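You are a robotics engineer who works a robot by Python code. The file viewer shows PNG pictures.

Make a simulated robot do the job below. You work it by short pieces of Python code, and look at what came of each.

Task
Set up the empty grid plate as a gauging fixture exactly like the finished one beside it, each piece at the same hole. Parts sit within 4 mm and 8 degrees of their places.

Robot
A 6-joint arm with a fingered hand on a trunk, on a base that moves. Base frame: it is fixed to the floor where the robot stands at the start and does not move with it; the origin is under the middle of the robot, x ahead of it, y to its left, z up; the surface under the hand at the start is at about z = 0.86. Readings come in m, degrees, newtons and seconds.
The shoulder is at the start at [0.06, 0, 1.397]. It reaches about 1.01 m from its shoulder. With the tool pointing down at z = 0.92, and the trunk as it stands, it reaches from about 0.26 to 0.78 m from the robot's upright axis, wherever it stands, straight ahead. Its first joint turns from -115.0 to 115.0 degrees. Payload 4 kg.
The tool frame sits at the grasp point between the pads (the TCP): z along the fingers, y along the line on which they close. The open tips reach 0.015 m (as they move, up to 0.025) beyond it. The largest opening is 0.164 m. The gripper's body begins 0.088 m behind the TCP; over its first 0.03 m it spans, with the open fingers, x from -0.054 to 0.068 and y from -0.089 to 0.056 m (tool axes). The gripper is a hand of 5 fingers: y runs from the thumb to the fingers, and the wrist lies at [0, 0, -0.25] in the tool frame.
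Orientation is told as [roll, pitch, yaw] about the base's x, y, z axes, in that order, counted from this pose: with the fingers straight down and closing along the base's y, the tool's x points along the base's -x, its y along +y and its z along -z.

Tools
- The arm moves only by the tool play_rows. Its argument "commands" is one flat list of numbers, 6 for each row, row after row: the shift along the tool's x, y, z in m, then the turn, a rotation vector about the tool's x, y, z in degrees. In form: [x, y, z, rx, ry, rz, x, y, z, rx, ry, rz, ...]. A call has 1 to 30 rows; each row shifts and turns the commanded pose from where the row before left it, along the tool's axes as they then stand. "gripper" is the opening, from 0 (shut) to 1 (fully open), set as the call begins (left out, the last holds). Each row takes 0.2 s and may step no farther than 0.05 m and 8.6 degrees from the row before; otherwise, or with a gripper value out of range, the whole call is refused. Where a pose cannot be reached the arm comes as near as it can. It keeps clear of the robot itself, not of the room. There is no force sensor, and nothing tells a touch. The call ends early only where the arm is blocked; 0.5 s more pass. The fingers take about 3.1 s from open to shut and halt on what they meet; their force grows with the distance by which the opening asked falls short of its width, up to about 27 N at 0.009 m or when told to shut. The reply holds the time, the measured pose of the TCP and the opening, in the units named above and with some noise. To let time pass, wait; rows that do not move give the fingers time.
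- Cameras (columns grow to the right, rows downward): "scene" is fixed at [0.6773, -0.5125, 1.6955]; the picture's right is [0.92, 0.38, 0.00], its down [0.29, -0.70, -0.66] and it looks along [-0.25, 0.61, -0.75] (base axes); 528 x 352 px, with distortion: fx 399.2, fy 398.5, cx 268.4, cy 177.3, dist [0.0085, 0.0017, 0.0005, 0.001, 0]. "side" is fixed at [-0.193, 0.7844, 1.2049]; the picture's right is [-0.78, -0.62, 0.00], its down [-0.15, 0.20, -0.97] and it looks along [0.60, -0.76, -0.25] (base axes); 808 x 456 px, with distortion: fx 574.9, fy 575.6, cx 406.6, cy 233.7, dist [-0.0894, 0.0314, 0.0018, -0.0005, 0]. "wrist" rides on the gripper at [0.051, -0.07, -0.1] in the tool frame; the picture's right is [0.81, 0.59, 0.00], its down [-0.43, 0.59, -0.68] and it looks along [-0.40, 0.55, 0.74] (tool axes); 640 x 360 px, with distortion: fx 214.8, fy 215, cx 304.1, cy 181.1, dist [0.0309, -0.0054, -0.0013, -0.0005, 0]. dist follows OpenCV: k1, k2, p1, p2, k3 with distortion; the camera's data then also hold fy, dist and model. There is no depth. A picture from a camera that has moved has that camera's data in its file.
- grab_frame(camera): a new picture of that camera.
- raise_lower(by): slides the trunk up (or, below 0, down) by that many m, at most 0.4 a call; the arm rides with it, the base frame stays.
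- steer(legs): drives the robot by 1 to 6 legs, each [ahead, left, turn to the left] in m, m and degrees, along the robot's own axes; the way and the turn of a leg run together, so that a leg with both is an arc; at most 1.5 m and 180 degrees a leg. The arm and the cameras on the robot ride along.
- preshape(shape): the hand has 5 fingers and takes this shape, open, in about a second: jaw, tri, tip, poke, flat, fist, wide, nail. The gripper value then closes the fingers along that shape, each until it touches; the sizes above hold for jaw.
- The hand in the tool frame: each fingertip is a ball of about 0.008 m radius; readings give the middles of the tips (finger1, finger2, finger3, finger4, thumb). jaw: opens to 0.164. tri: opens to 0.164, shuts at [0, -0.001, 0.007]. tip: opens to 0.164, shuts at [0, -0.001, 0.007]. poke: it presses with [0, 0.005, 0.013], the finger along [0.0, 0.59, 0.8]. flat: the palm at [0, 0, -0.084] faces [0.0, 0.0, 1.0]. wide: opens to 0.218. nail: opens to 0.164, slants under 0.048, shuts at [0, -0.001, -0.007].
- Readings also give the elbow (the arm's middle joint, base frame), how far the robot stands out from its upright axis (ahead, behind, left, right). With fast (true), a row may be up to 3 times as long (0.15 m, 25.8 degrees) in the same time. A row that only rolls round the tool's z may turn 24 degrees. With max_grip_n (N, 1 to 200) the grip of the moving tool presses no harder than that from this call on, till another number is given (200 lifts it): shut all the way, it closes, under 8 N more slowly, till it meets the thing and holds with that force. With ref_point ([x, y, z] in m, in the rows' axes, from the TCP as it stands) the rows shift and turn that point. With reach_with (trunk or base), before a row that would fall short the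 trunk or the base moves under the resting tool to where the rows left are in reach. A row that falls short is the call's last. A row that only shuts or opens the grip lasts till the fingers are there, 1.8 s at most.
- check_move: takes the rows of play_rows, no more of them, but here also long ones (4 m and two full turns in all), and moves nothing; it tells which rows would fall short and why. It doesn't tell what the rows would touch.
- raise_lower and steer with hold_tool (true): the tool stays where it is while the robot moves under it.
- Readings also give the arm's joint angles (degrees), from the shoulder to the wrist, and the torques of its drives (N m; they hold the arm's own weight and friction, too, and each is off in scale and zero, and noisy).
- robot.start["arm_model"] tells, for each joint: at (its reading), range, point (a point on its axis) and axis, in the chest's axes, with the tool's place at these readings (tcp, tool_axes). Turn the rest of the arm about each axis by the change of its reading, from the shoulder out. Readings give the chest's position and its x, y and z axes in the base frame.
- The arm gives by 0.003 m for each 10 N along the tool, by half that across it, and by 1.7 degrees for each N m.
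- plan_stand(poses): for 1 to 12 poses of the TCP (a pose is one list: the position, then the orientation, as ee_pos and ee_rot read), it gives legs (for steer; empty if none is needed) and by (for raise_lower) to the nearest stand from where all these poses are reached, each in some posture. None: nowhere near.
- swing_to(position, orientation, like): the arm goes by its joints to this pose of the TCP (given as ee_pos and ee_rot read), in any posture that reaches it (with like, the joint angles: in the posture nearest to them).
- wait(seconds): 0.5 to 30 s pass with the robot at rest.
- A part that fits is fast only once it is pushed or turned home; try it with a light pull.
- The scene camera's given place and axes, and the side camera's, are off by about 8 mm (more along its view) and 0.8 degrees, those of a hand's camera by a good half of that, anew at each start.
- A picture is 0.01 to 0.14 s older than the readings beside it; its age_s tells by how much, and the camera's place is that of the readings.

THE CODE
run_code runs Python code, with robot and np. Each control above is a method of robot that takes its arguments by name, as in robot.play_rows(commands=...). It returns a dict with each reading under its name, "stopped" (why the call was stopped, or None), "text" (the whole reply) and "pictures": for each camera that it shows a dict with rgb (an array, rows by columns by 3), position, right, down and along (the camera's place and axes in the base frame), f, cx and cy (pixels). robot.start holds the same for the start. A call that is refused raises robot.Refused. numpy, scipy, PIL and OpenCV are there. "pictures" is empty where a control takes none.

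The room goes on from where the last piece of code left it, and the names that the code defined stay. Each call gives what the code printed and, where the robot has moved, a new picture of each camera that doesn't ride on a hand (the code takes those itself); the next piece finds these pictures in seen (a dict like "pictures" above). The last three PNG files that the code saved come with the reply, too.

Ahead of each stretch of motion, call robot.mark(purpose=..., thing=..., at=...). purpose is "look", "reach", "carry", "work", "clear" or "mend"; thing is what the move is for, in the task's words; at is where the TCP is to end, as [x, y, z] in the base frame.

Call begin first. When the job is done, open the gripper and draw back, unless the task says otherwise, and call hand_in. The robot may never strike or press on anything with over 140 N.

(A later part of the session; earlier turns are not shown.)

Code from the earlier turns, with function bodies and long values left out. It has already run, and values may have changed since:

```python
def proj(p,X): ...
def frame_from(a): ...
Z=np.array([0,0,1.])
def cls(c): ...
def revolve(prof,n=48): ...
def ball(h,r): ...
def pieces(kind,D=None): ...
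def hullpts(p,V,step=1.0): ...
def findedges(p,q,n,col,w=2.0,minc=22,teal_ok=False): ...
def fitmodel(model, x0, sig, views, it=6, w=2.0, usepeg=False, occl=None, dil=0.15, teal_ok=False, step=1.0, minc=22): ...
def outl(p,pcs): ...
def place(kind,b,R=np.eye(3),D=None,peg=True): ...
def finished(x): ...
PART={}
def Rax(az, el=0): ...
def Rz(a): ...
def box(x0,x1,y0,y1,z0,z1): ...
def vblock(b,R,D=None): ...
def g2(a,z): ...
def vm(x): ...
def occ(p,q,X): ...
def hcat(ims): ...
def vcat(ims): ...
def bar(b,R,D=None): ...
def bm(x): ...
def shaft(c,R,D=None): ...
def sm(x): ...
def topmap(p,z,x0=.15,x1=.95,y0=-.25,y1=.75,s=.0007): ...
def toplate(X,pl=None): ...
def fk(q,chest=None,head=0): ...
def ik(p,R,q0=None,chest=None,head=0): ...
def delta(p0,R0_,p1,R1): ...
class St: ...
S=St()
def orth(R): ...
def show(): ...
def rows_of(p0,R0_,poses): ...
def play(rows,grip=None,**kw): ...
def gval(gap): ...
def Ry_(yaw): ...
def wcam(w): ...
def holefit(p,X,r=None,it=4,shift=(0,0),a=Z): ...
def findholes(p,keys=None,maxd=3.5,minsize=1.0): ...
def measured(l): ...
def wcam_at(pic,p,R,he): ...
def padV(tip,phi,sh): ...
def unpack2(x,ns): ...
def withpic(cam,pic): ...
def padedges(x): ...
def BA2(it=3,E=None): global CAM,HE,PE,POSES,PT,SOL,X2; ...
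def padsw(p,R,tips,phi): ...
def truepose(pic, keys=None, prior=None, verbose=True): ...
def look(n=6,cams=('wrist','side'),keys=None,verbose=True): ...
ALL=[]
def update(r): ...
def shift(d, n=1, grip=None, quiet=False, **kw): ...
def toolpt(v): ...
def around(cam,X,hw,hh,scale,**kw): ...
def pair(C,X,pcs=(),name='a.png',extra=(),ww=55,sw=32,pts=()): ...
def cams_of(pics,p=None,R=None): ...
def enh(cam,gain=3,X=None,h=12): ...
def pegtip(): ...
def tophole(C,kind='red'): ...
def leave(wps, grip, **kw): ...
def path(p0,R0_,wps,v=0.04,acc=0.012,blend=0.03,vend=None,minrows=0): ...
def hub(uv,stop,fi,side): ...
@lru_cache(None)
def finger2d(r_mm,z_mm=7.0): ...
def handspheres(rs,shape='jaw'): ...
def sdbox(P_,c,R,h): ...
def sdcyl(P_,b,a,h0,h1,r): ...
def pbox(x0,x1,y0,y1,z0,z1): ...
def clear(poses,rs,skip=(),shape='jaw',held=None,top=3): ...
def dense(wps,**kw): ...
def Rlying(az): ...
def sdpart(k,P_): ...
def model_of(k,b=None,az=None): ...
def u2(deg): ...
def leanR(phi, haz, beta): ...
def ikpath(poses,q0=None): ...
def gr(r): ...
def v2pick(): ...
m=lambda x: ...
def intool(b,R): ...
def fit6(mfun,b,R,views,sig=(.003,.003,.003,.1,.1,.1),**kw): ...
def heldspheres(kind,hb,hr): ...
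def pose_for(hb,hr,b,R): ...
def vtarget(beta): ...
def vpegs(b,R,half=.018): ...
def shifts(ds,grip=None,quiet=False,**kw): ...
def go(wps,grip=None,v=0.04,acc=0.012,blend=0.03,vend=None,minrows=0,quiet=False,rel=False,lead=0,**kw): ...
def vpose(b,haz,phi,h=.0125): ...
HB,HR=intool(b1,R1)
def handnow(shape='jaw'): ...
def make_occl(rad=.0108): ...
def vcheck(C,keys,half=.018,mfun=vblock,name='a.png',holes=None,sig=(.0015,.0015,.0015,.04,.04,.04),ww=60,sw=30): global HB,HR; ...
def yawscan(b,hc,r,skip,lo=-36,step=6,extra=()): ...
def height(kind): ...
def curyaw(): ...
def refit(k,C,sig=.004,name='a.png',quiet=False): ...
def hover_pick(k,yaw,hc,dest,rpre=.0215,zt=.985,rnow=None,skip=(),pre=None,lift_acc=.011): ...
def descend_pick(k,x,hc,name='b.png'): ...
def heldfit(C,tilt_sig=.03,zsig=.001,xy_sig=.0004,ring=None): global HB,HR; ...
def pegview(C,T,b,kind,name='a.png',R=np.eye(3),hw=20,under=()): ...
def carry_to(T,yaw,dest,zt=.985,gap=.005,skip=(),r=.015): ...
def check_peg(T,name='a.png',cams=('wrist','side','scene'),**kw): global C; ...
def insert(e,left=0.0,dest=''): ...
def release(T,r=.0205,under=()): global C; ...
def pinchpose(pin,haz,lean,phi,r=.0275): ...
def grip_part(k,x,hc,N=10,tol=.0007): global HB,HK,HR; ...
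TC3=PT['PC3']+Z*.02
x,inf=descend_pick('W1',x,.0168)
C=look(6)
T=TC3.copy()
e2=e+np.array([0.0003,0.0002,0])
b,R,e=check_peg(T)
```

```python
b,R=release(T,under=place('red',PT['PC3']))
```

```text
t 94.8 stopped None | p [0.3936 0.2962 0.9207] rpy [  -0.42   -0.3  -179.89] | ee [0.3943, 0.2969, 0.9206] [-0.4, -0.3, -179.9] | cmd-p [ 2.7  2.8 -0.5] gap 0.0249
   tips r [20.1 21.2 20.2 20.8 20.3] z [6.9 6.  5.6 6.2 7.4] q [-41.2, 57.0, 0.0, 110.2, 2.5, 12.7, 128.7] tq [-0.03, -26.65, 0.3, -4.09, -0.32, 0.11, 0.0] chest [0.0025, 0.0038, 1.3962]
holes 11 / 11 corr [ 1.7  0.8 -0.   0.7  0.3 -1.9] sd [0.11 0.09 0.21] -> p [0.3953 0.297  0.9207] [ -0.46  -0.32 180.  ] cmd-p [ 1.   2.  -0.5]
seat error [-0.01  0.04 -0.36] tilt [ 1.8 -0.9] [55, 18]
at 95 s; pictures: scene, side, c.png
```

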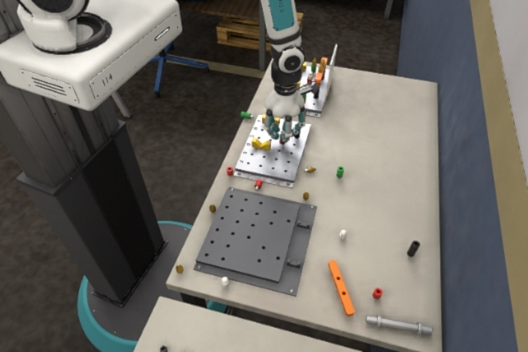

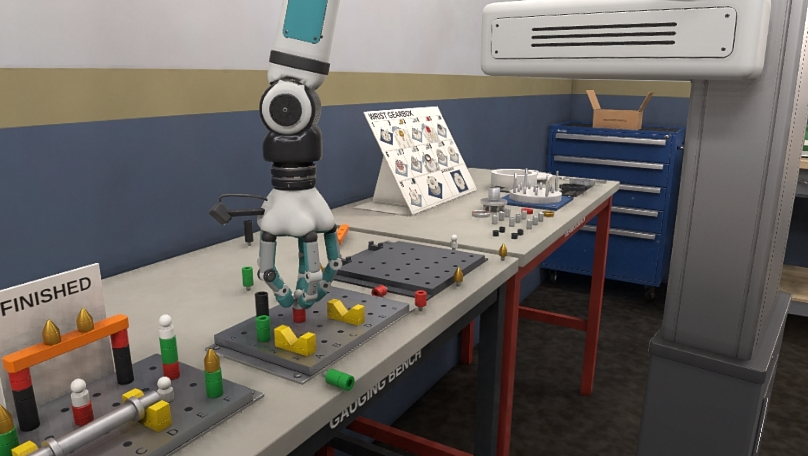

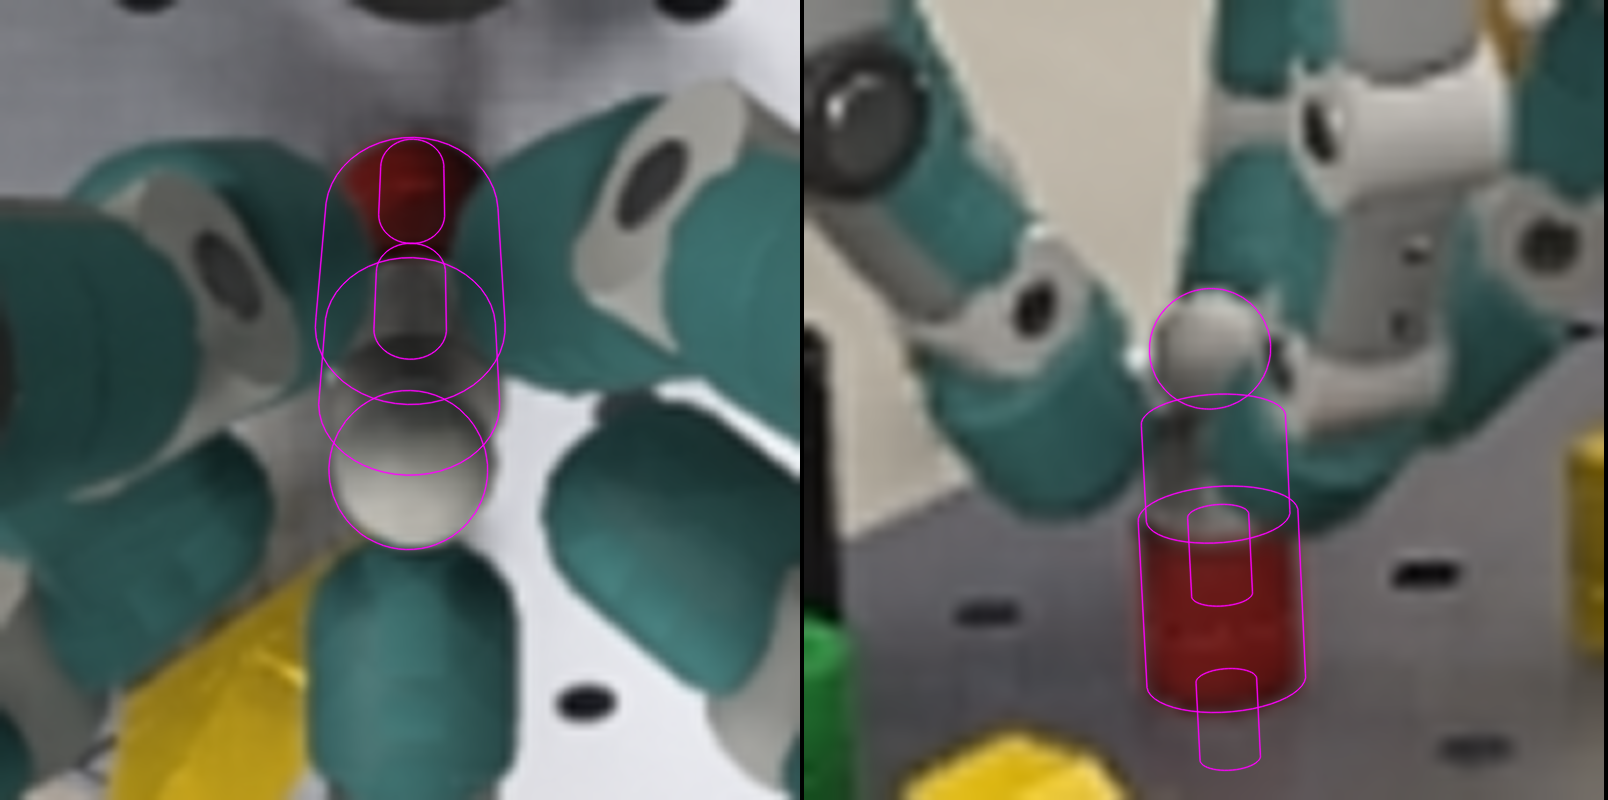

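```python
TA3=PT['PA3']+Z*.03
print('pick',yawscan(PART['C1']['b'],.008,.0215,['C1'],lo=-216))
print('place',yawscan(TA3,.009,.0205,['C1','G1'],lo=-216))
print('W2 pick',yawscan(PART['W2']['b'],.0168,.0215,['W2'],lo=-216))
print('E2 place',yawscan(PT['PE2'],.0168,.0205,['W2','plate'],lo=-216,step=4))
print('E2 place',yawscan(PT['PE2'],.0168,.013,['W2','plate'],lo=-216,step=4))
```

```text
pick [(-216, -0.0, 'tray'), (-210, 1.7, 'tray'), (-204, 3.9, 'tray'), (-198, 5.4, 'traybase'), (-192, 5.4, 'traybase'), (-186, 5.4, 'traybase'), (-180, 3.9, 'tray'), (-174, 2.4, 'tray'), (-168, 1.0, 'tray'), (-162, -0.0, 'tray'), (-156, -0.8, 'tray'), (-150, -0.9, 'tray')]
place [(-216, 4.4, 'K1'), (-210, 6.7, 'V1'), (-204, 7.0, 'V1'), (-198, 7.5, 'V1'), (-192, 8.4, 'V1'), (-186, 6.2, 'K1'), (-180, 3.7, 'K1'), (-174, 1.7, 'K1'), (-168, 0.5, 'K1'), (-162, 0.2, 'K1'), (-156, 0.8, 'K1'), (-150, 0.6, 'modelbar')]
W2 pick [(-216, 29.8, 'BAR'), (-210, 29.9, 'BAR'), (-204, 30.7, 'BAR'), (-198, 32.4, 'BAR'), (-192, 34.6, 'BAR'), (-186, 37.4, 'BAR'), (-180, 38.6, 'cradle1'), (-174, 37.1, 'cradle1'), (-168, 36.1, 'cradle1'), (-162, 34.0, 'BAR'), (-156, 31.9, 'BAR'), (-150, 30.5, 'BAR')]
E2 place [(-216, -7.9, 'V2'), (-212, -6.9, 'V2'), (-208, -5.7, 'V2'), (-204, -5.2, 'V2'), (-200, -4.2, 'V2'), (-196, -6.3, 'V2'), (-192, -8.3, 'V2'), (-188, -9.3, 'V2'), (-184, -9.3, 'V2'), (-180, -9.3, 'V2'), (-176, -9.3, 'V2'), (-172, -9.3, 'V2'), (-168, -9.3, 'V2'), (-164, -9.3, 'V2'), (-160, -9.3, 'V2'), (-156, -9.3, 'V2'), (-152, -9.3, 'V2'), (-148, -8.8, 'V2')]
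E2 place [(-216, -3.0, 'V2'), (-212, -2.2, 'V2'), (-208, -1.4, 'V2'), (-204, -0.8, 'V2'), (-200, -2.2, 'V2'), (-196, -3.3, 'V2'), (-192, -4.0, 'V2'), (-188, -4.3, 'V2'), (-184, -4.5, 'V2'), (-180, -4.7, 'V2'), (-176, -4.8, 'V2'), (-172, -4.8, 'V2'), (-168, -4.8, 'V2'), (-164, -4.7, 'V2'), (-160, -4.6, 'V2'), (-156, -4.3, 'V2'), (-152, -4.0, 'V2'), (-148, -3.5, 'V2')]
at 95 s; pictures: none, as the robot has not moved
```

```python
x,inf=hover_pick('C1',-192,.008,'A3',rpre=.0205,zt=.975,rnow=.0205,skip=['W1'])
```

```text
path [(18.2, 'C1', 'f4.2', 45), (23.2, 'K1', 'f1.2', 0), (32.6, 'V2', 'f3.2', 0)] grasp [(5.4, 'traybase', 'f2.2', 0), (8.1, 'tray', 'f3.2', 0), (19.7, 'plate', 'f4.2', 0)]
t 97.7 stopped None | p [0.5254 0.1345 0.9218] rpy [ -0.12  -0.38 168.08] | ee [0.5258, 0.1343, 0.9205] [-0.1, -0.3, 168.1] | cmd-p [ 3.1  2.8 -0.8] gap 0.0249
   tips r [20.1 21.2 21.  20.8 20.3] z [6.9 6.  5.7 6.2 7.4] q [-15.9, 59.1, 0.0, 103.0, 1.2, 18.1, 116.6] tq [0.21, -29.15, 0.55, -5.44, -0.33, 0.04, 0.01] chest [0.0016, 0.003, 1.3974]
holes 21 / 21 corr [ 0.6 -0.2 -0.1  1.6  0.6  0.3] sd [0.07 0.09 0.11] -> p [0.526  0.1343 0.9217] [ -0.2   -0.43 168.1 ] cmd-p [ 2.5  3.  -0.7]
C1 moved by [-0.07  0.34  0.55] -0.0 [54, 49, 0] 0.11 sd [0.06 0.07] in tool [ 1.8 -0.9 50.1]
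at 98 s; pictures: scene, side, a.png
```

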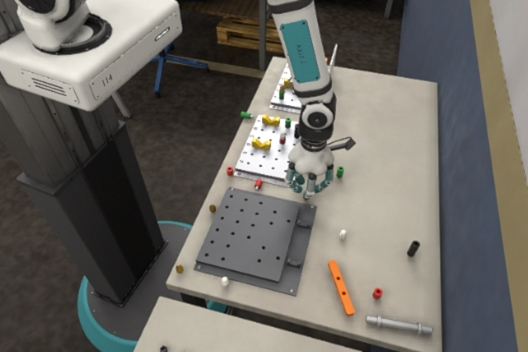

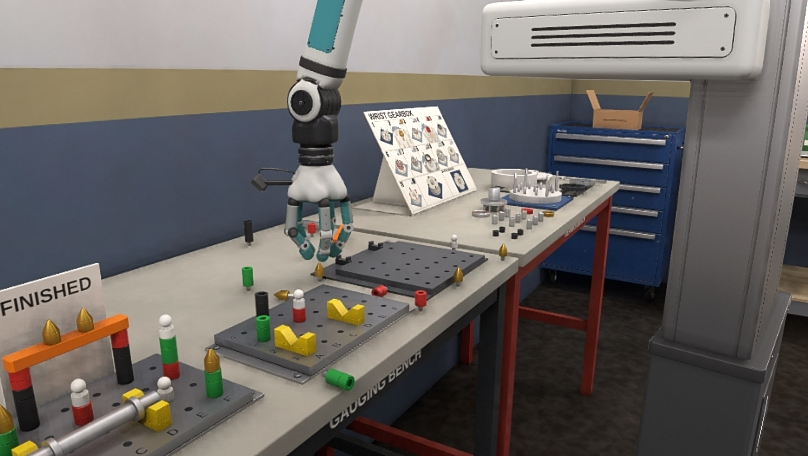

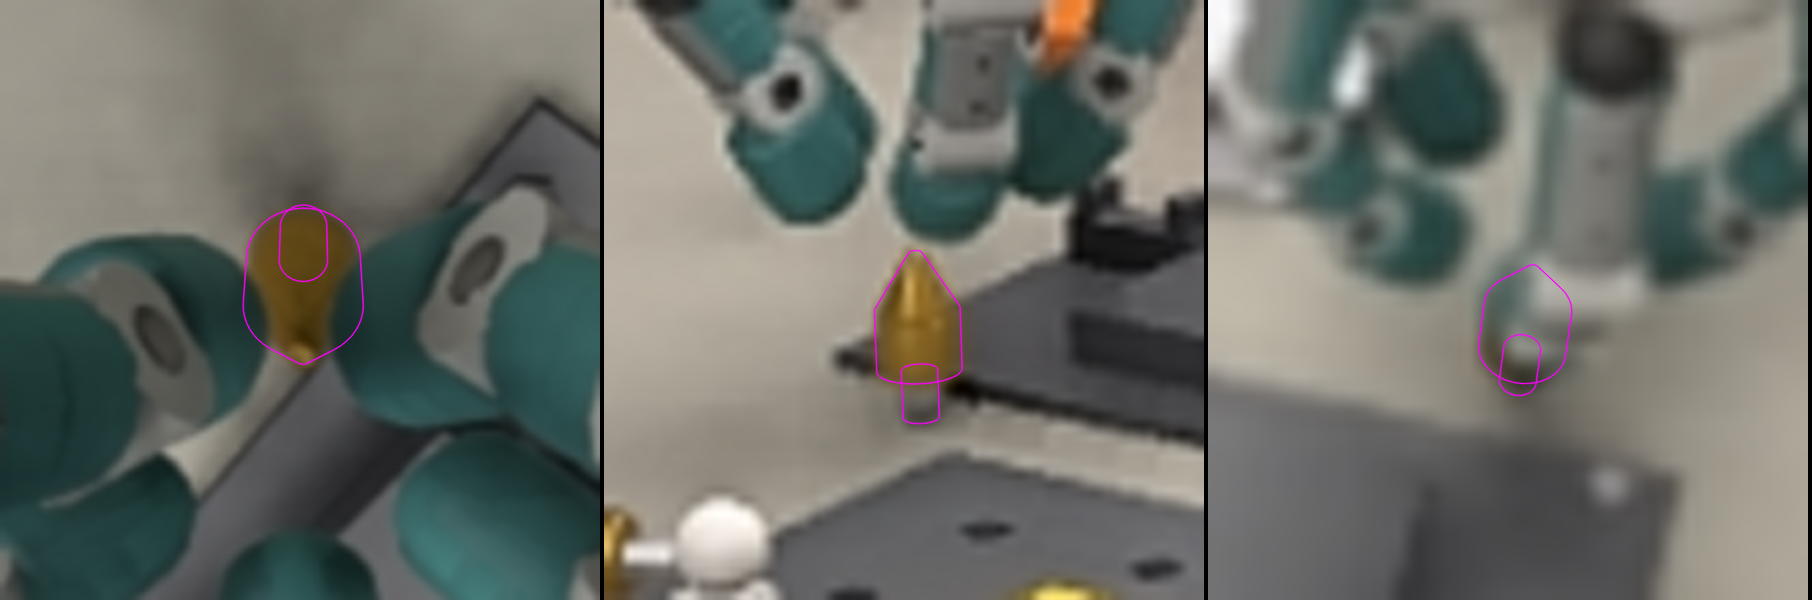

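```python
x,inf=descend_pick('C1',x,.007)
```

```text
t 99.0 stopped None | p [0.5276 0.1353 0.8835] rpy [  0.12   0.16 168.11] | ee [0.5273, 0.135, 0.8829] [0.1, 0.1, 168.1] | cmd-p [2.6 2.6 0.9] gap 0.0249
   tips r [20.1 21.2 21.  20.8 20.3] z [6.9 6.  5.7 6.2 7.4] q [-16.2, 64.8, 0.0, 99.2, -0.4, 15.8, 118.5] tq [-0.11, -30.13, -0.09, -4.37, -0.38, 0.01, 0.14] chest [0.0017, 0.003, 1.3974]
holes 18 / 18 corr [0.2 0.1 0.3 1.1 0.  0.2] sd [0.08 0.1  0.09] -> p [0.5278 0.1354 0.8837] [  0.06   0.14 168.12] cmd-p [2.4 2.5 0.7]
C1 moved by [-0.01  0.14  0.68] 0.0 [128, 5] 0.29 sd [0.24 0.22] in tool [-0.2  0.2 12. ]
at 99 s; pictures: scene, side, b.png
```

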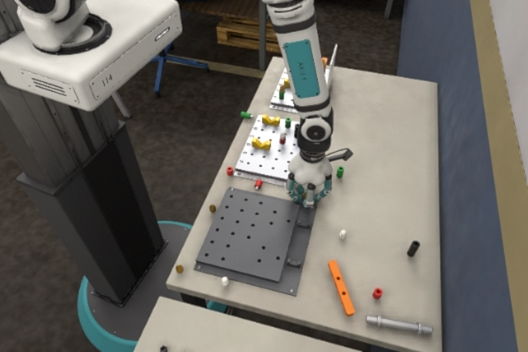

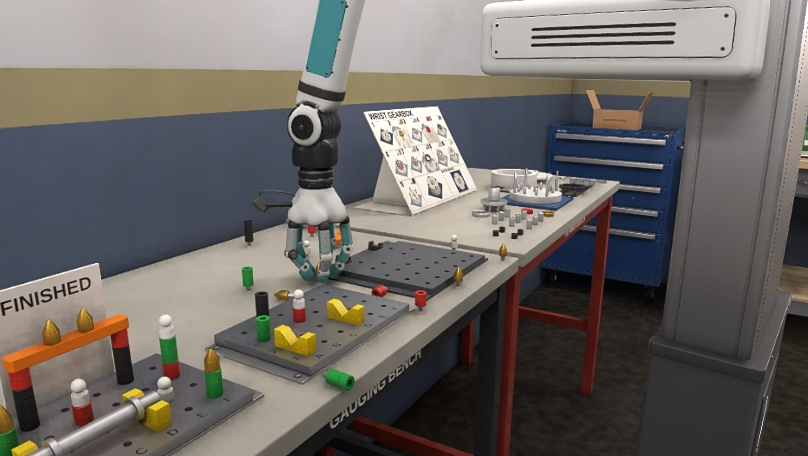

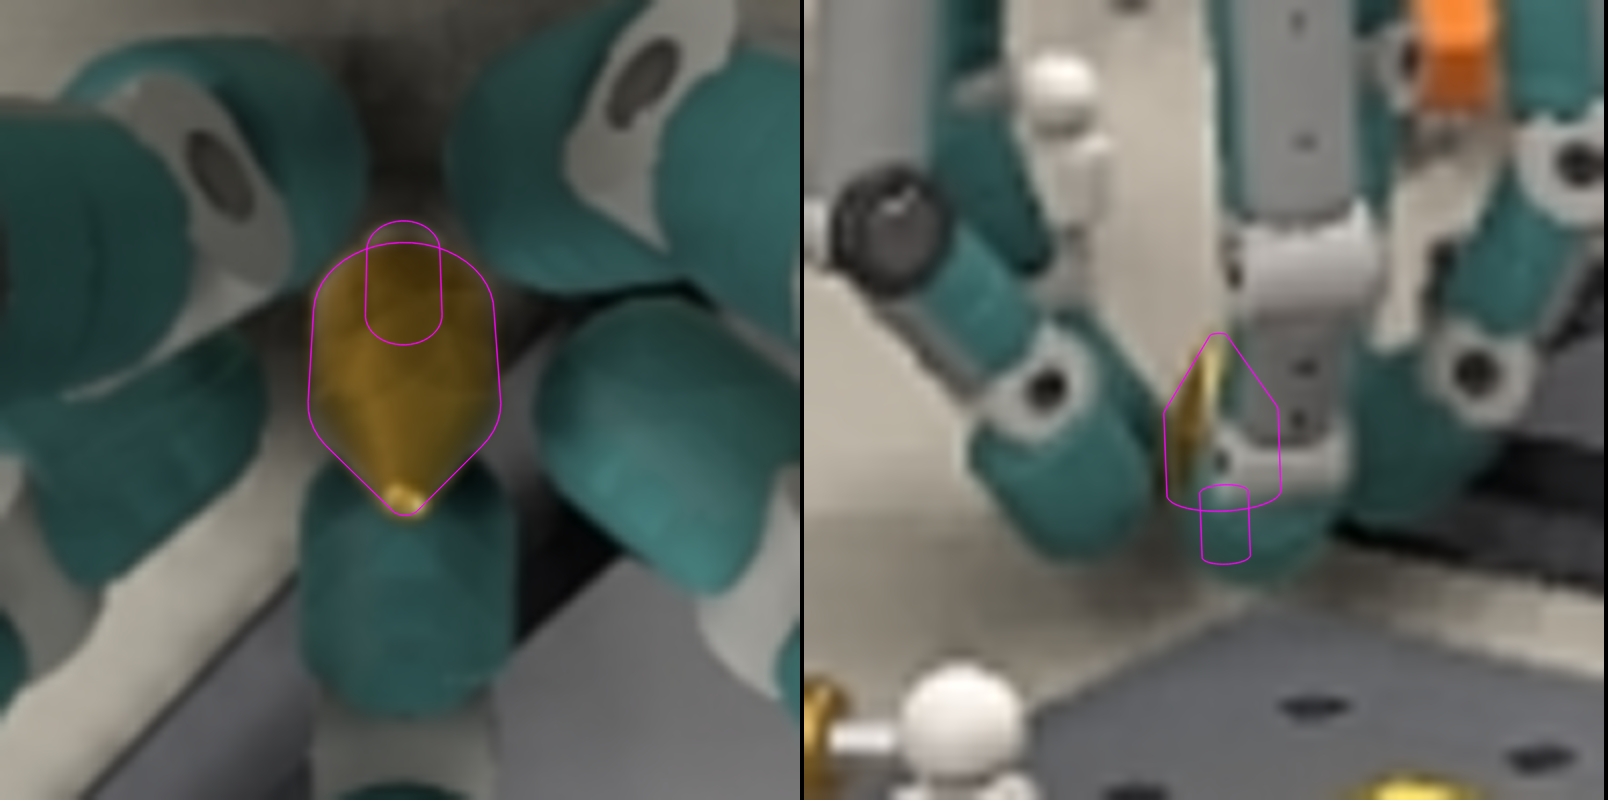

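```python
grip_part('C1',x,.0065)
C=look(6); b,R=heldfit(C); pair(C,b+Z*.012,place('gold',b,R),'b.png')
assert np.linalg.norm(HB[:2])<.002 and abs(R[2,2])>.995
T=TA3.copy()
b,R,e=carry_to(T,-192,'A3',zt=.975,skip=['G1'])
```

```text
t 100.1 stopped None | p [0.528  0.135  0.8835] rpy [  0.11   0.21 168.11] | ee [0.5276, 0.1347, 0.883] [0.1, 0.2, 168.1] | cmd-p [2.3 3.  0.9] gap 0.0109
   tips r [12.7 13.4 14.5 14.1 12.8] z [5.9 5.6 7.3 7.2 7.2] q [-16.1, 64.8, 0.0, 99.2, -0.4, 15.8, 118.4] tq [0.15, -28.65, -0.22, -5.5, -0.34, -0.03, 0.04] chest [0.0016, 0.003, 1.3973]
holes 20 / 20 corr [0.1 0.1 0.3 1.4 0.7 0.3] sd [0.08 0.07 0.09] -> p [0.5281 0.1351 0.8838] [  0.04   0.15 168.13] cmd-p [2.2 2.9 0.6]
held: base in tool [-0.11 -0.24 11.77] tilt [-2.7 -3.1] [77, 0] 0.12 sd [ 0.3  0.3  0.4  9.  10.4]
path [(15.6, 'bench', 'held', 0), (16.2, 'tray', 'f2.2', 0), (16.4, 'K1', 'f2.2', 59)]
t 103.8 stopped None | p [0.3837 0.3702 0.9331] rpy [ -0.1   -0.35 168.09] | ee [0.3834, 0.3704, 0.9325] [-0.1, -0.4, 168.1] | cmd-p [ 2.6  1.  -0.5] gap 0.0113
   tips r [12.7 13.4 14.  13.5 13.1] z [5.9 5.6 6.5 5.8 6.4] q [-48.5, 57.7, 0.0, 103.1, 1.2, 19.2, 149.2] tq [-0.13, -29.0, 0.03, -4.9, -0.27, 0.03, 0.01] chest [0.001, 0.0032, 1.3964]
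holes 21 / 21 corr [ 1.1 -0.7  0.3  1.2 -0.1 -0.6] sd [0.06 0.05 0.05] -> p [0.3848 0.3694 0.9334] [ -0.17  -0.36 168.06] cmd-p [ 1.4  1.8 -0.8]
held: base in tool [ 0.71 -0.56 12.16] tilt [-5.4 -4.9] [51, 0, 0] 0.09 sd [ 0.3  0.3  0.4 18.9 12.3]
tip-hole [1.08 1.71 4.89]
at 104 s; pictures: scene, side, b.png, a.png
```

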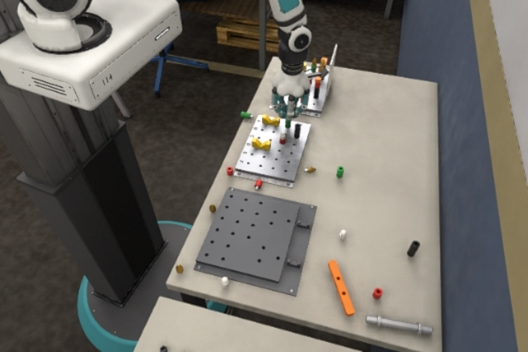

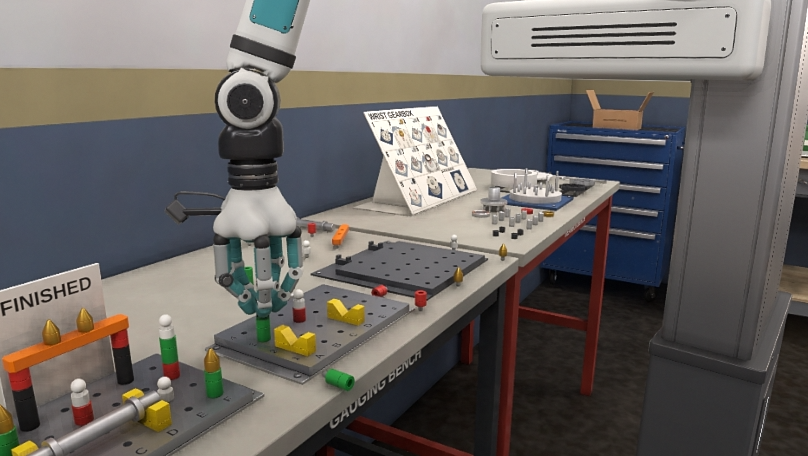

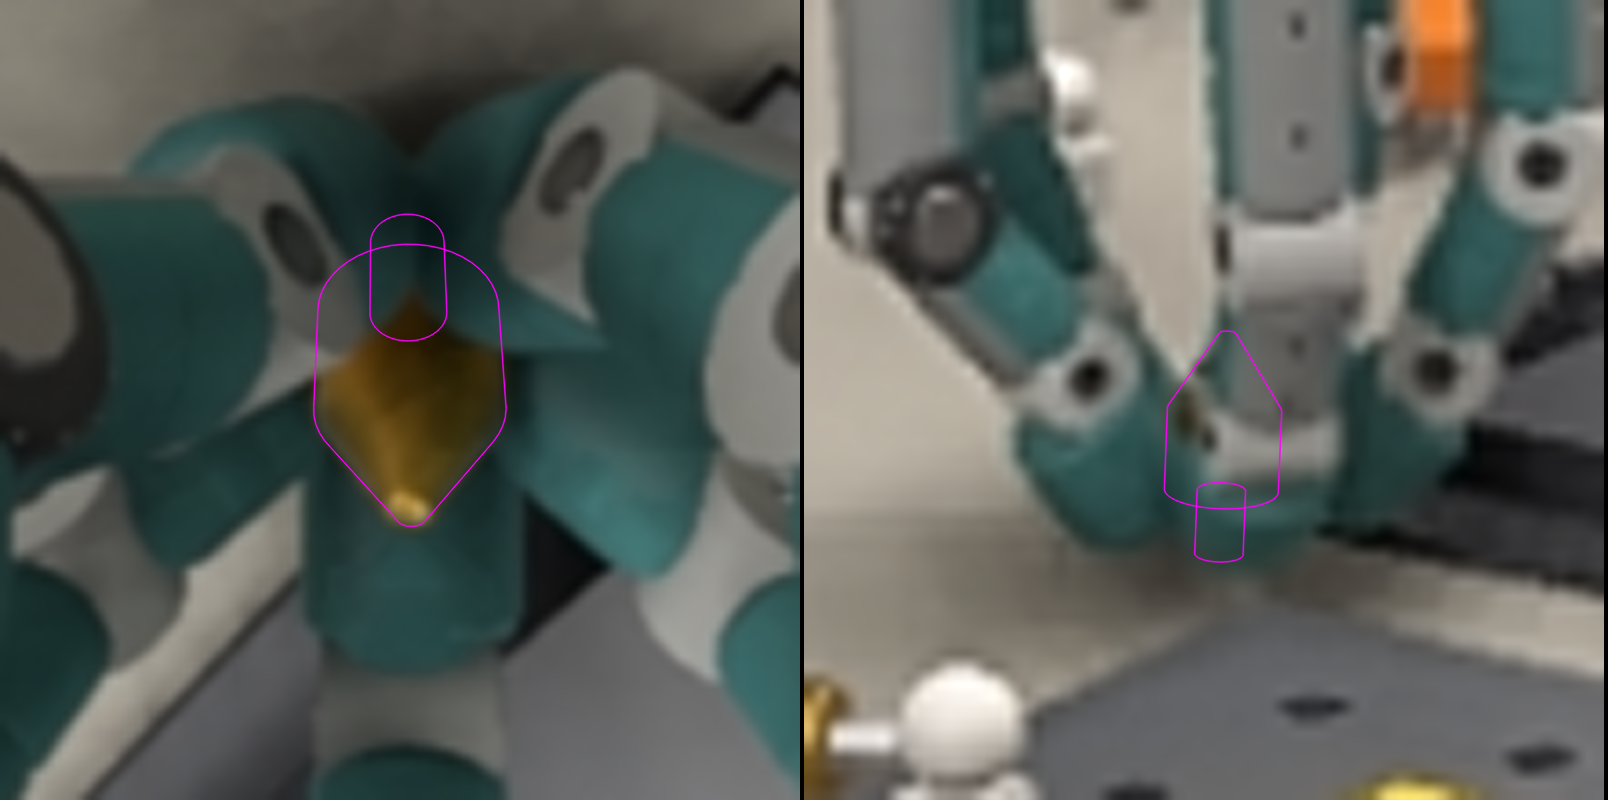

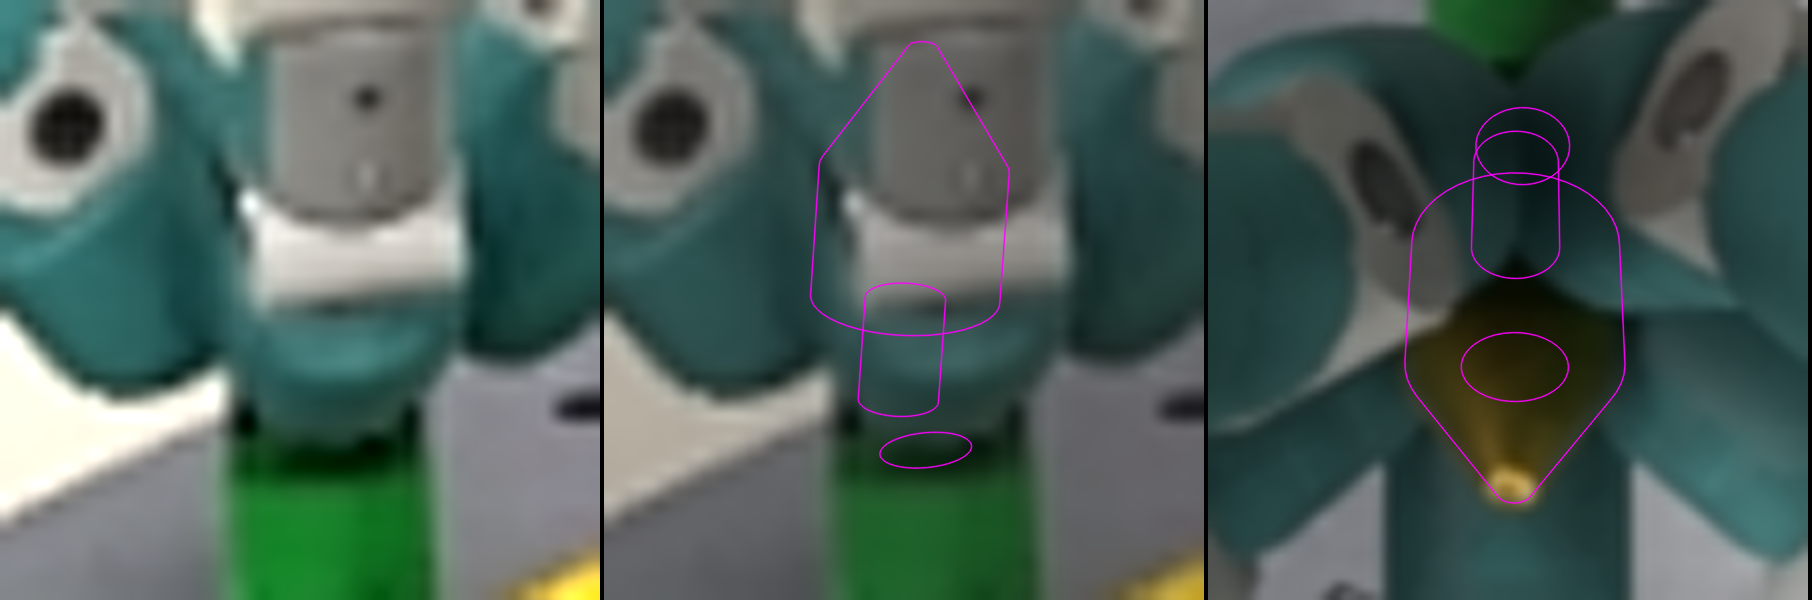

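```python
from PIL import Image
ims=[]
for a in ALL[-3:]:
    rgb=a['pics']['wrist']['rgb']; 
    p,R=a['pose']; c=wcam_at(a['pics']['wrist'],p,R,HE); q=proj(c,p+R@np.array([0,0,0.0]))[0]
    print(q)
    x0,y0=int(q[0])-20,int(q[1])-24
    crop=np.clip(rgb[y0:y0+48,x0:x0+40].astype(float),0,255)
    crop=255*(crop/255)**0.7
    ims.append(np.array(Image.fromarray(crop.astype(np.uint8)).resize((600,720),Image.BICUBIC)))
Image.fromarray(np.hstack(ims)).save('a.png')
import inspect
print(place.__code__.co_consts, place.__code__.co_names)
print([ (type(pc),len(pc)) for pc in place('gold',np.zeros(3))])
for pc in place('gold',np.zeros(3)):
    V=pc[1]; print(pc[0],V.shape,np.unique(np.c_[np.hypot(V[:,0],V[:,1]),V[:,2]].round(5),axis=0), pc[2:] if len(pc)>2 else '')
```

```text
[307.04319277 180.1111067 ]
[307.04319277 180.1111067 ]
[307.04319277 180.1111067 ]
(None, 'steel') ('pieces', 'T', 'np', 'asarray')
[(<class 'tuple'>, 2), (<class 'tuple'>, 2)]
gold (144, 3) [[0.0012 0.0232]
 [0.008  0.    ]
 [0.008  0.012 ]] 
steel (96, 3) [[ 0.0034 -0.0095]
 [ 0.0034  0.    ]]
at 104 s; pictures: a.png
```

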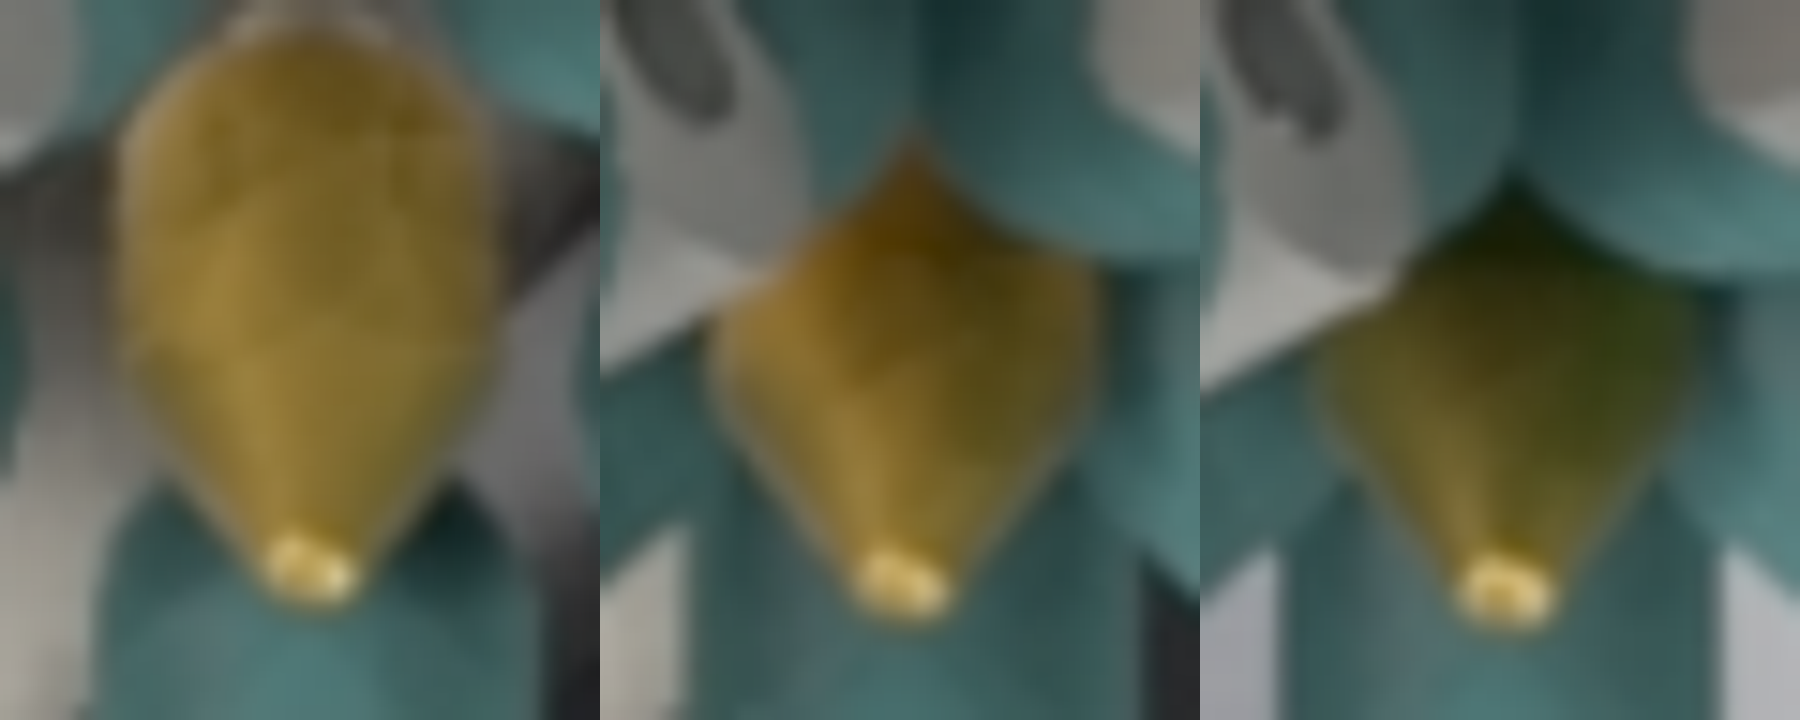

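```python
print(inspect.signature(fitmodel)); 
def camsof(a,cams=('wrist','side')):
    p,R=a['pose']; return {c:(wcam_at(a['pics'][c],p,R,HE) if c=='wrist' else withpic(CAM[c],a['pics'][c])) for c in cams if c in a['pics']}
th=np.linspace(0,2*np.pi,48,endpoint=False)
def ringV(r,z): return np.c_[r*np.cos(th),r*np.sin(th),np.full(48,z)]
def cone_m(b,R,gc,gh,ra,r0=.008):
    V=np.r_[ringV(r0,0),ringV(r0,gc),ringV(ra,gh)]
    return [('gold',V@R.T+b),('steel',np.r_[ringV(.0034,0),ringV(.0034,-.0095)]@R.T+b)]
sv=(S.p.copy(),S.R.copy(),S.tips)
a=ALL[-3]; S.p,S.R=a['pose']; S.tips=a['tips']; Cp=camsof(a)
b0=PART['C1']['b'].copy(); b0[2]=.8707
xx,inf=fitmodel(lambda y:cone_m(y[:3],np.eye(3),y[3],y[4],y[5],y[6]),np.r_[b0,.011,.0235,.0015,.008],[.001,.001,.0003,.003,.002,.001,.0003],[Cp['wrist']],w=2,step=.7,it=8,teal_ok=True,occl=make_occl(),minc=14)
print(((xx-np.r_[b0,0,0,0,0])*1000).round(2),inf['n'],inf['med'],(inf['sd']*1000).round(2),inf['dil'])
pair(Cp,xx[:3]+Z*.012,cone_m(xx[:3],np.eye(3),*xx[3:]),'b.png',ww=25)
print('in tool',(xx[:3]-S.p)@S.R*1000)
CONE=xx[3:].copy(); hb_pre=(xx[:3]-S.p)@S.R
S.p,S.R,S.tips=sv
for a in ALL[-2:]:
    S.p,S.R=a['pose']; S.tips=a['tips']; Cp=camsof(a)
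    def pose(y):
        ax=-S.R[:,2]+S.R[:,0]*y[3]+S.R[:,1]*y[4]; ax/=np.linalg.norm(ax); c=S.p+S.R@np.array([y[0],y[1],.0063])
        return c-ax*(hb_pre[2]-.0063+y[2]),np.array(frame_from(ax)).T
    y,inf=fitmodel(lambda y:cone_m(*pose(y),*CONE),np.zeros(5),[.0006,.0006,.0015,.08,.08],[Cp['wrist']],w=2,step=.7,it=8,teal_ok=True,occl=make_occl(),minc=12)
    print((y[:3]*1000).round(2),np.degrees(y[3:]).round(1),inf['n'],inf['med'],(inf['sd']*1000).round(2),inf['dil'])
    bb,RR=pose(y); print('tip in tool',((bb-RR[:,2]*.0095-S.p)@S.R*1000).round(2),'tip-T',((bb-RR[:,2]*.0095-T)*1000).round(2))
pair(Cp,bb+Z*.012,cone_m(bb,RR,*CONE),'c.png',ww=25)
S.p,S.R,S.tips=sv
```

```text
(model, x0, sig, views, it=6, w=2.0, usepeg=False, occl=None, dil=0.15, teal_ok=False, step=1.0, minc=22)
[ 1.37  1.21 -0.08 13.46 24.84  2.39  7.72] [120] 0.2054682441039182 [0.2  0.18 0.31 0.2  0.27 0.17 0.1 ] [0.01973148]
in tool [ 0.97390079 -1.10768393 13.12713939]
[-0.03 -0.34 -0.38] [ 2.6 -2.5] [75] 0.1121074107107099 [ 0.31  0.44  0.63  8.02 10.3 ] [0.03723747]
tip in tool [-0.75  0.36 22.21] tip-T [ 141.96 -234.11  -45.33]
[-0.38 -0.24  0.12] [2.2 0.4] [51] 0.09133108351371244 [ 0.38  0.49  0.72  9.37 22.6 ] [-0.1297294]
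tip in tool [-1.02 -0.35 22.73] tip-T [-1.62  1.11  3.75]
at 104 s; pictures: b.png, c.png
```

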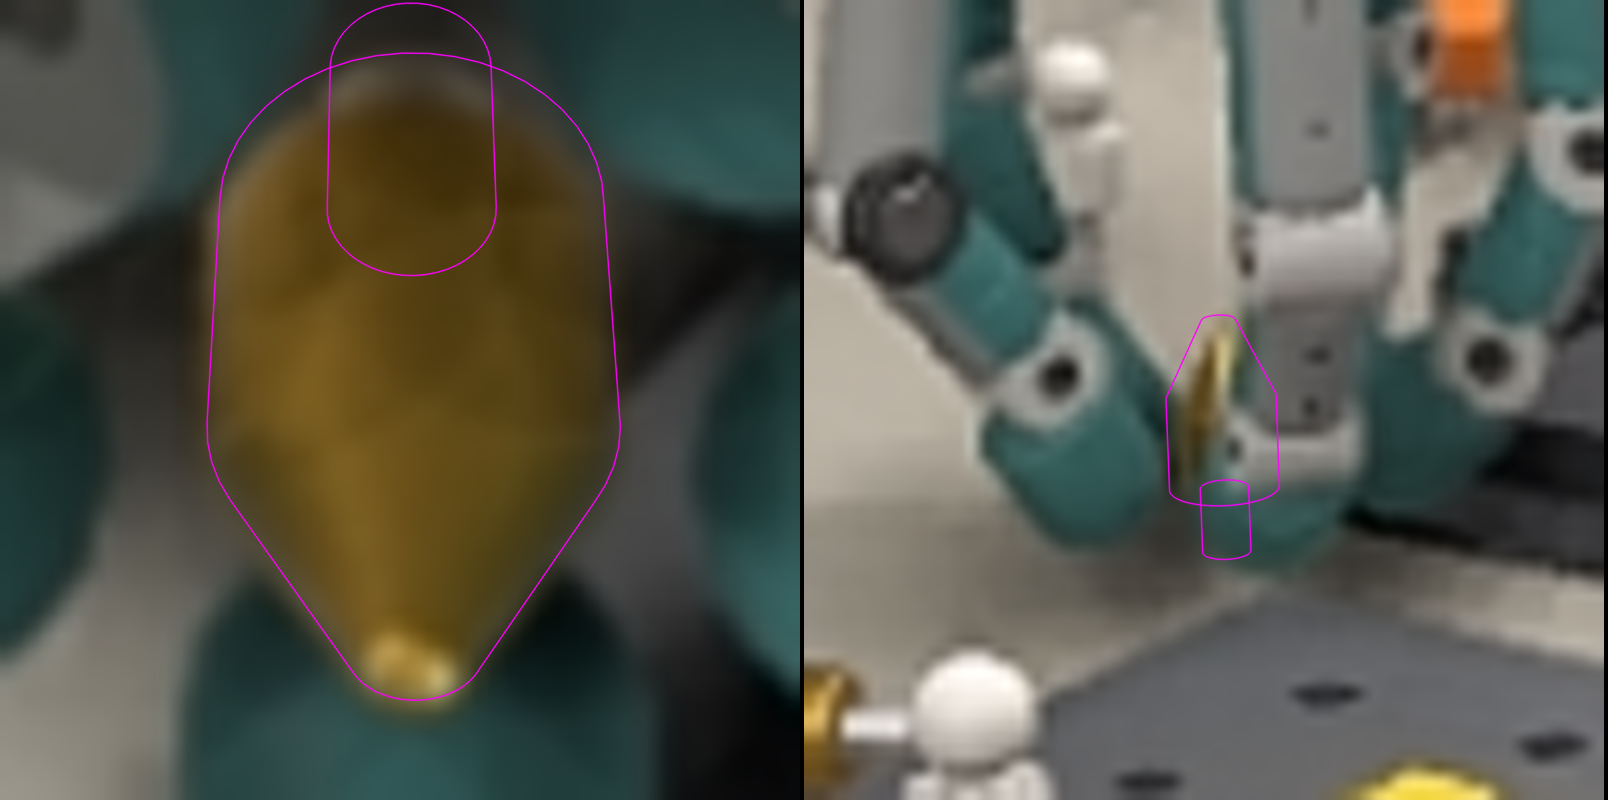

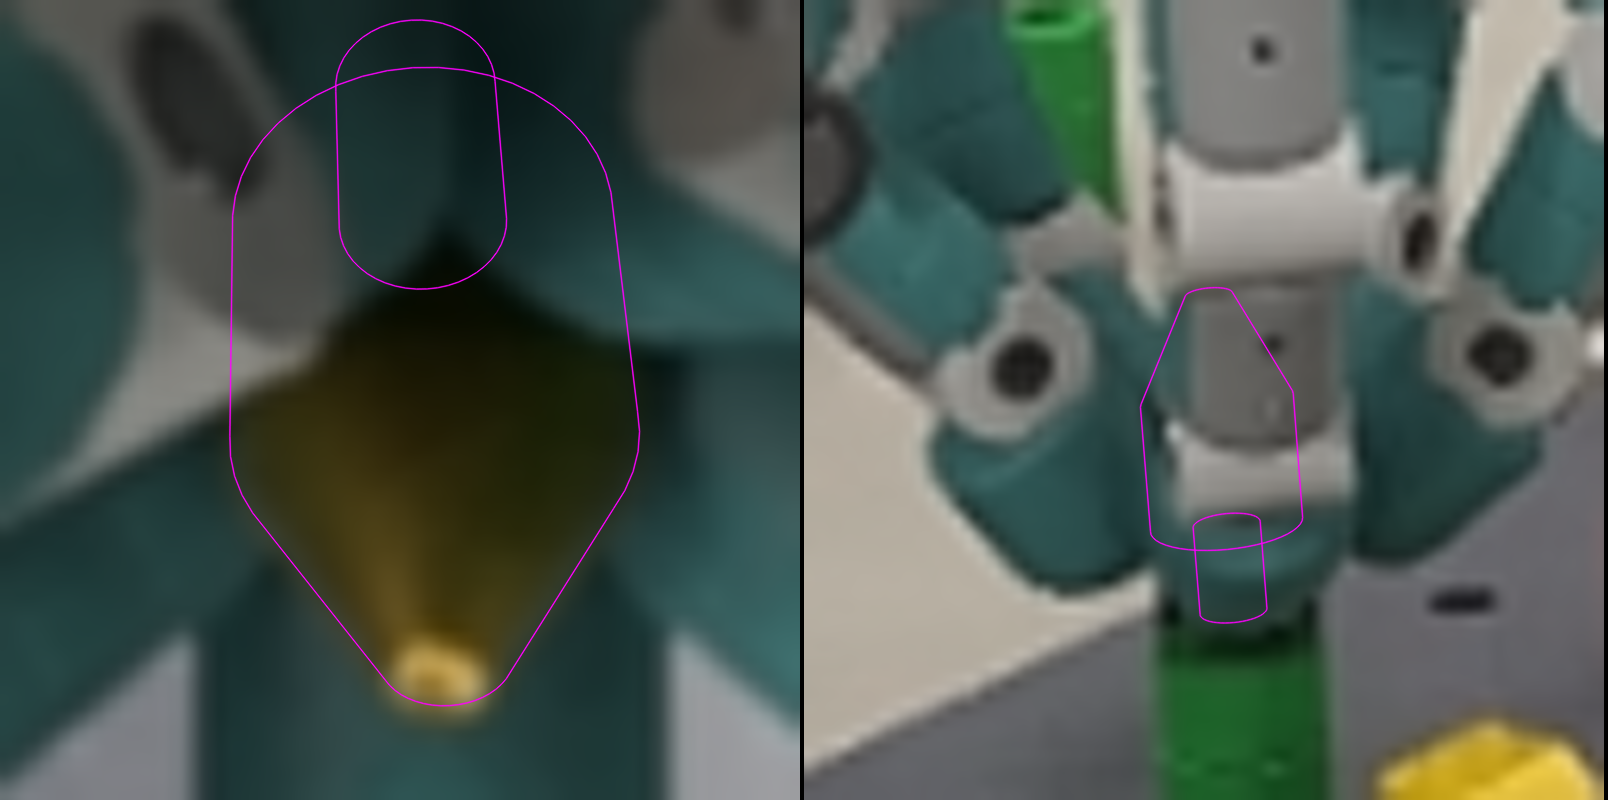

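```python
HB=np.array([.0001,-.00015,.0123]); HR=np.diag([-1.,1,-1])
tip=toolpt(HB+[0.00005,-.0001,.0095]); T2=T+np.array([-.78,-.62,0])*.0004
e=tip-T2; print(e*1000)
insert(e,0.003,'A3')
C=look(8); 
def apexpx(a):
    rgb=a['pics']['wrist']['rgb'].astype(float); y0,x0=186,300; w=rgb[y0:y0+16,x0:x0+16]; g=w[...,0]+w[...,1]; g=np.clip(g-(g.max()*.65),0,None)
    yy,xx=np.mgrid[:16,:16]; return np.array([(g*xx).sum()/g.sum()+x0,(g*yy).sum()/g.sum()+y0]).round(2)
print([apexpx(a) for a in ALL[-4:]])
pegview(C,T,toolpt(HB),'gold','a.png'); print('tip-T',(toolpt(HB+[0,0,.0095])-T)*1000)
```

```text
[-0.1744058   1.00671455  4.67146228]
t 104.9 stopped None | p [0.3847 0.3689 0.9217] rpy [ -0.01  -0.41 168.12] | ee [0.3851, 0.3698, 0.9211] [0.0, -0.5, 168.2] | cmd-p [ 1.8  1.2 -0.2] gap 0.0113
   tips r [12.7 13.4 14.  13.5 13.1] z [5.9 5.6 6.5 5.8 6.4] q [-48.3, 59.3, 0.0, 102.2, 1.2, 18.6, 149.0] tq [0.86, -28.16, 0.01, -5.95, -0.44, 0.01, -0.02] chest [0.0011, 0.0032, 1.3964]
holes 20 / 20 corr [ 1.2 -0.8  0.7  1.9 -0.6 -1. ] sd [0.06 0.05 0.04] -> p [0.3859 0.3681 0.9224] [ -0.12  -0.4  168.06] cmd-p [ 0.6  2.1 -0.9]
[array([307.17, 193.17]), array([306.64, 194.02]), array([307.12, 194.63]), array([306.95, 194.52])]
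tip-T [ 0.44071504 -0.64938371 -6.38184322]
at 105 s; pictures: scene, side, a.png
```

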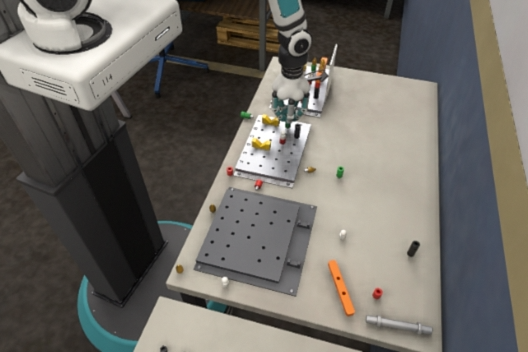

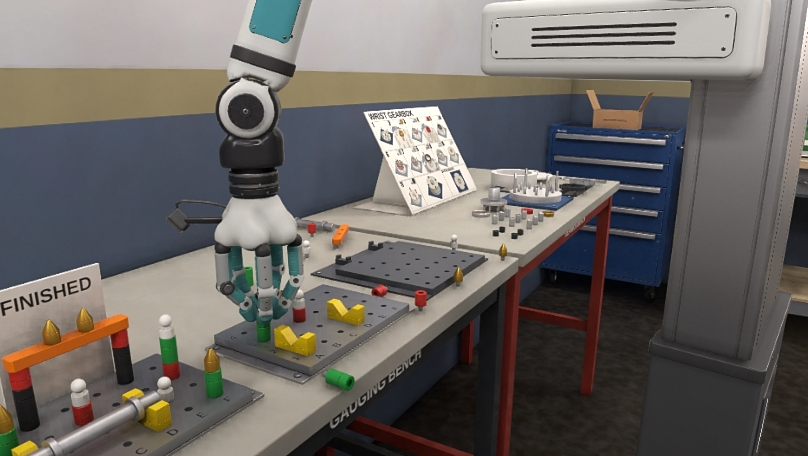

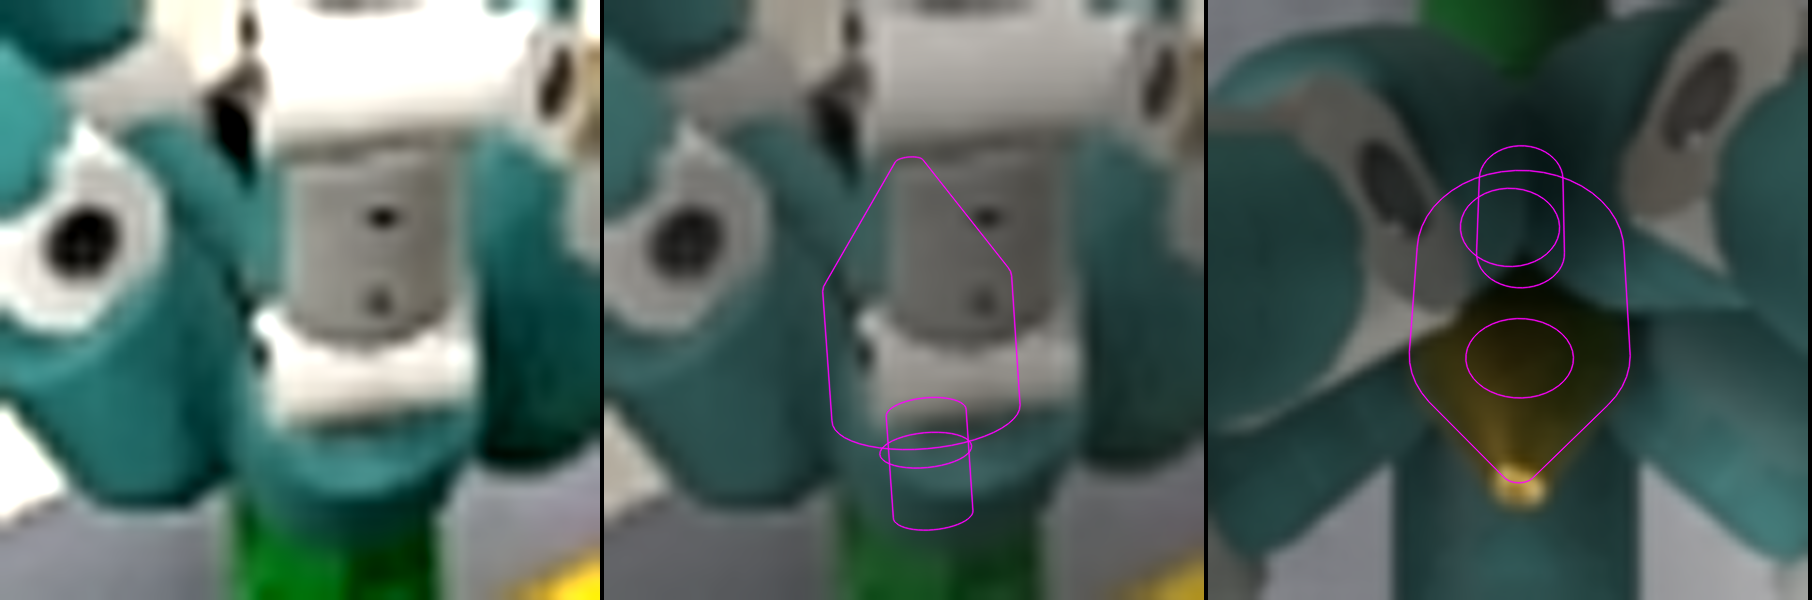

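```python
b,R=release(T,under=place('green',PT['PA3']))
```

```text
t 106.4 stopped None | p [0.3849 0.369  0.9221] rpy [ -0.08  -0.3  168.06] | ee [0.3855, 0.3699, 0.9215] [-0.1, -0.3, 168.1] | cmd-p [ 1.5  1.2 -0.6] gap 0.0247
   tips r [18.9 19.5 19.5 20.7 19.8] z [6.4 7.2 6.9 6.6 7.4] q [-48.3, 59.2, 0.0, 102.2, 1.2, 18.5, 149.0] tq [-0.37, -28.28, 0.02, -5.47, -0.37, 0.14, 0.01] chest [0.001, 0.0032, 1.3964]
holes 17 / 18 corr [ 1.1 -0.9  0.7  1.9  0.9 -0.2] sd [0.06 0.05 0.05] -> p [0.3861 0.3681 0.9228] [ -0.17  -0.38 168.05] cmd-p [ 0.4  2.  -1.3]
seat error [-0.03 -0.4  -0.69] tilt [-4.  -5.2] [82, 0]
at 106 s; pictures: scene, side, c.png
```

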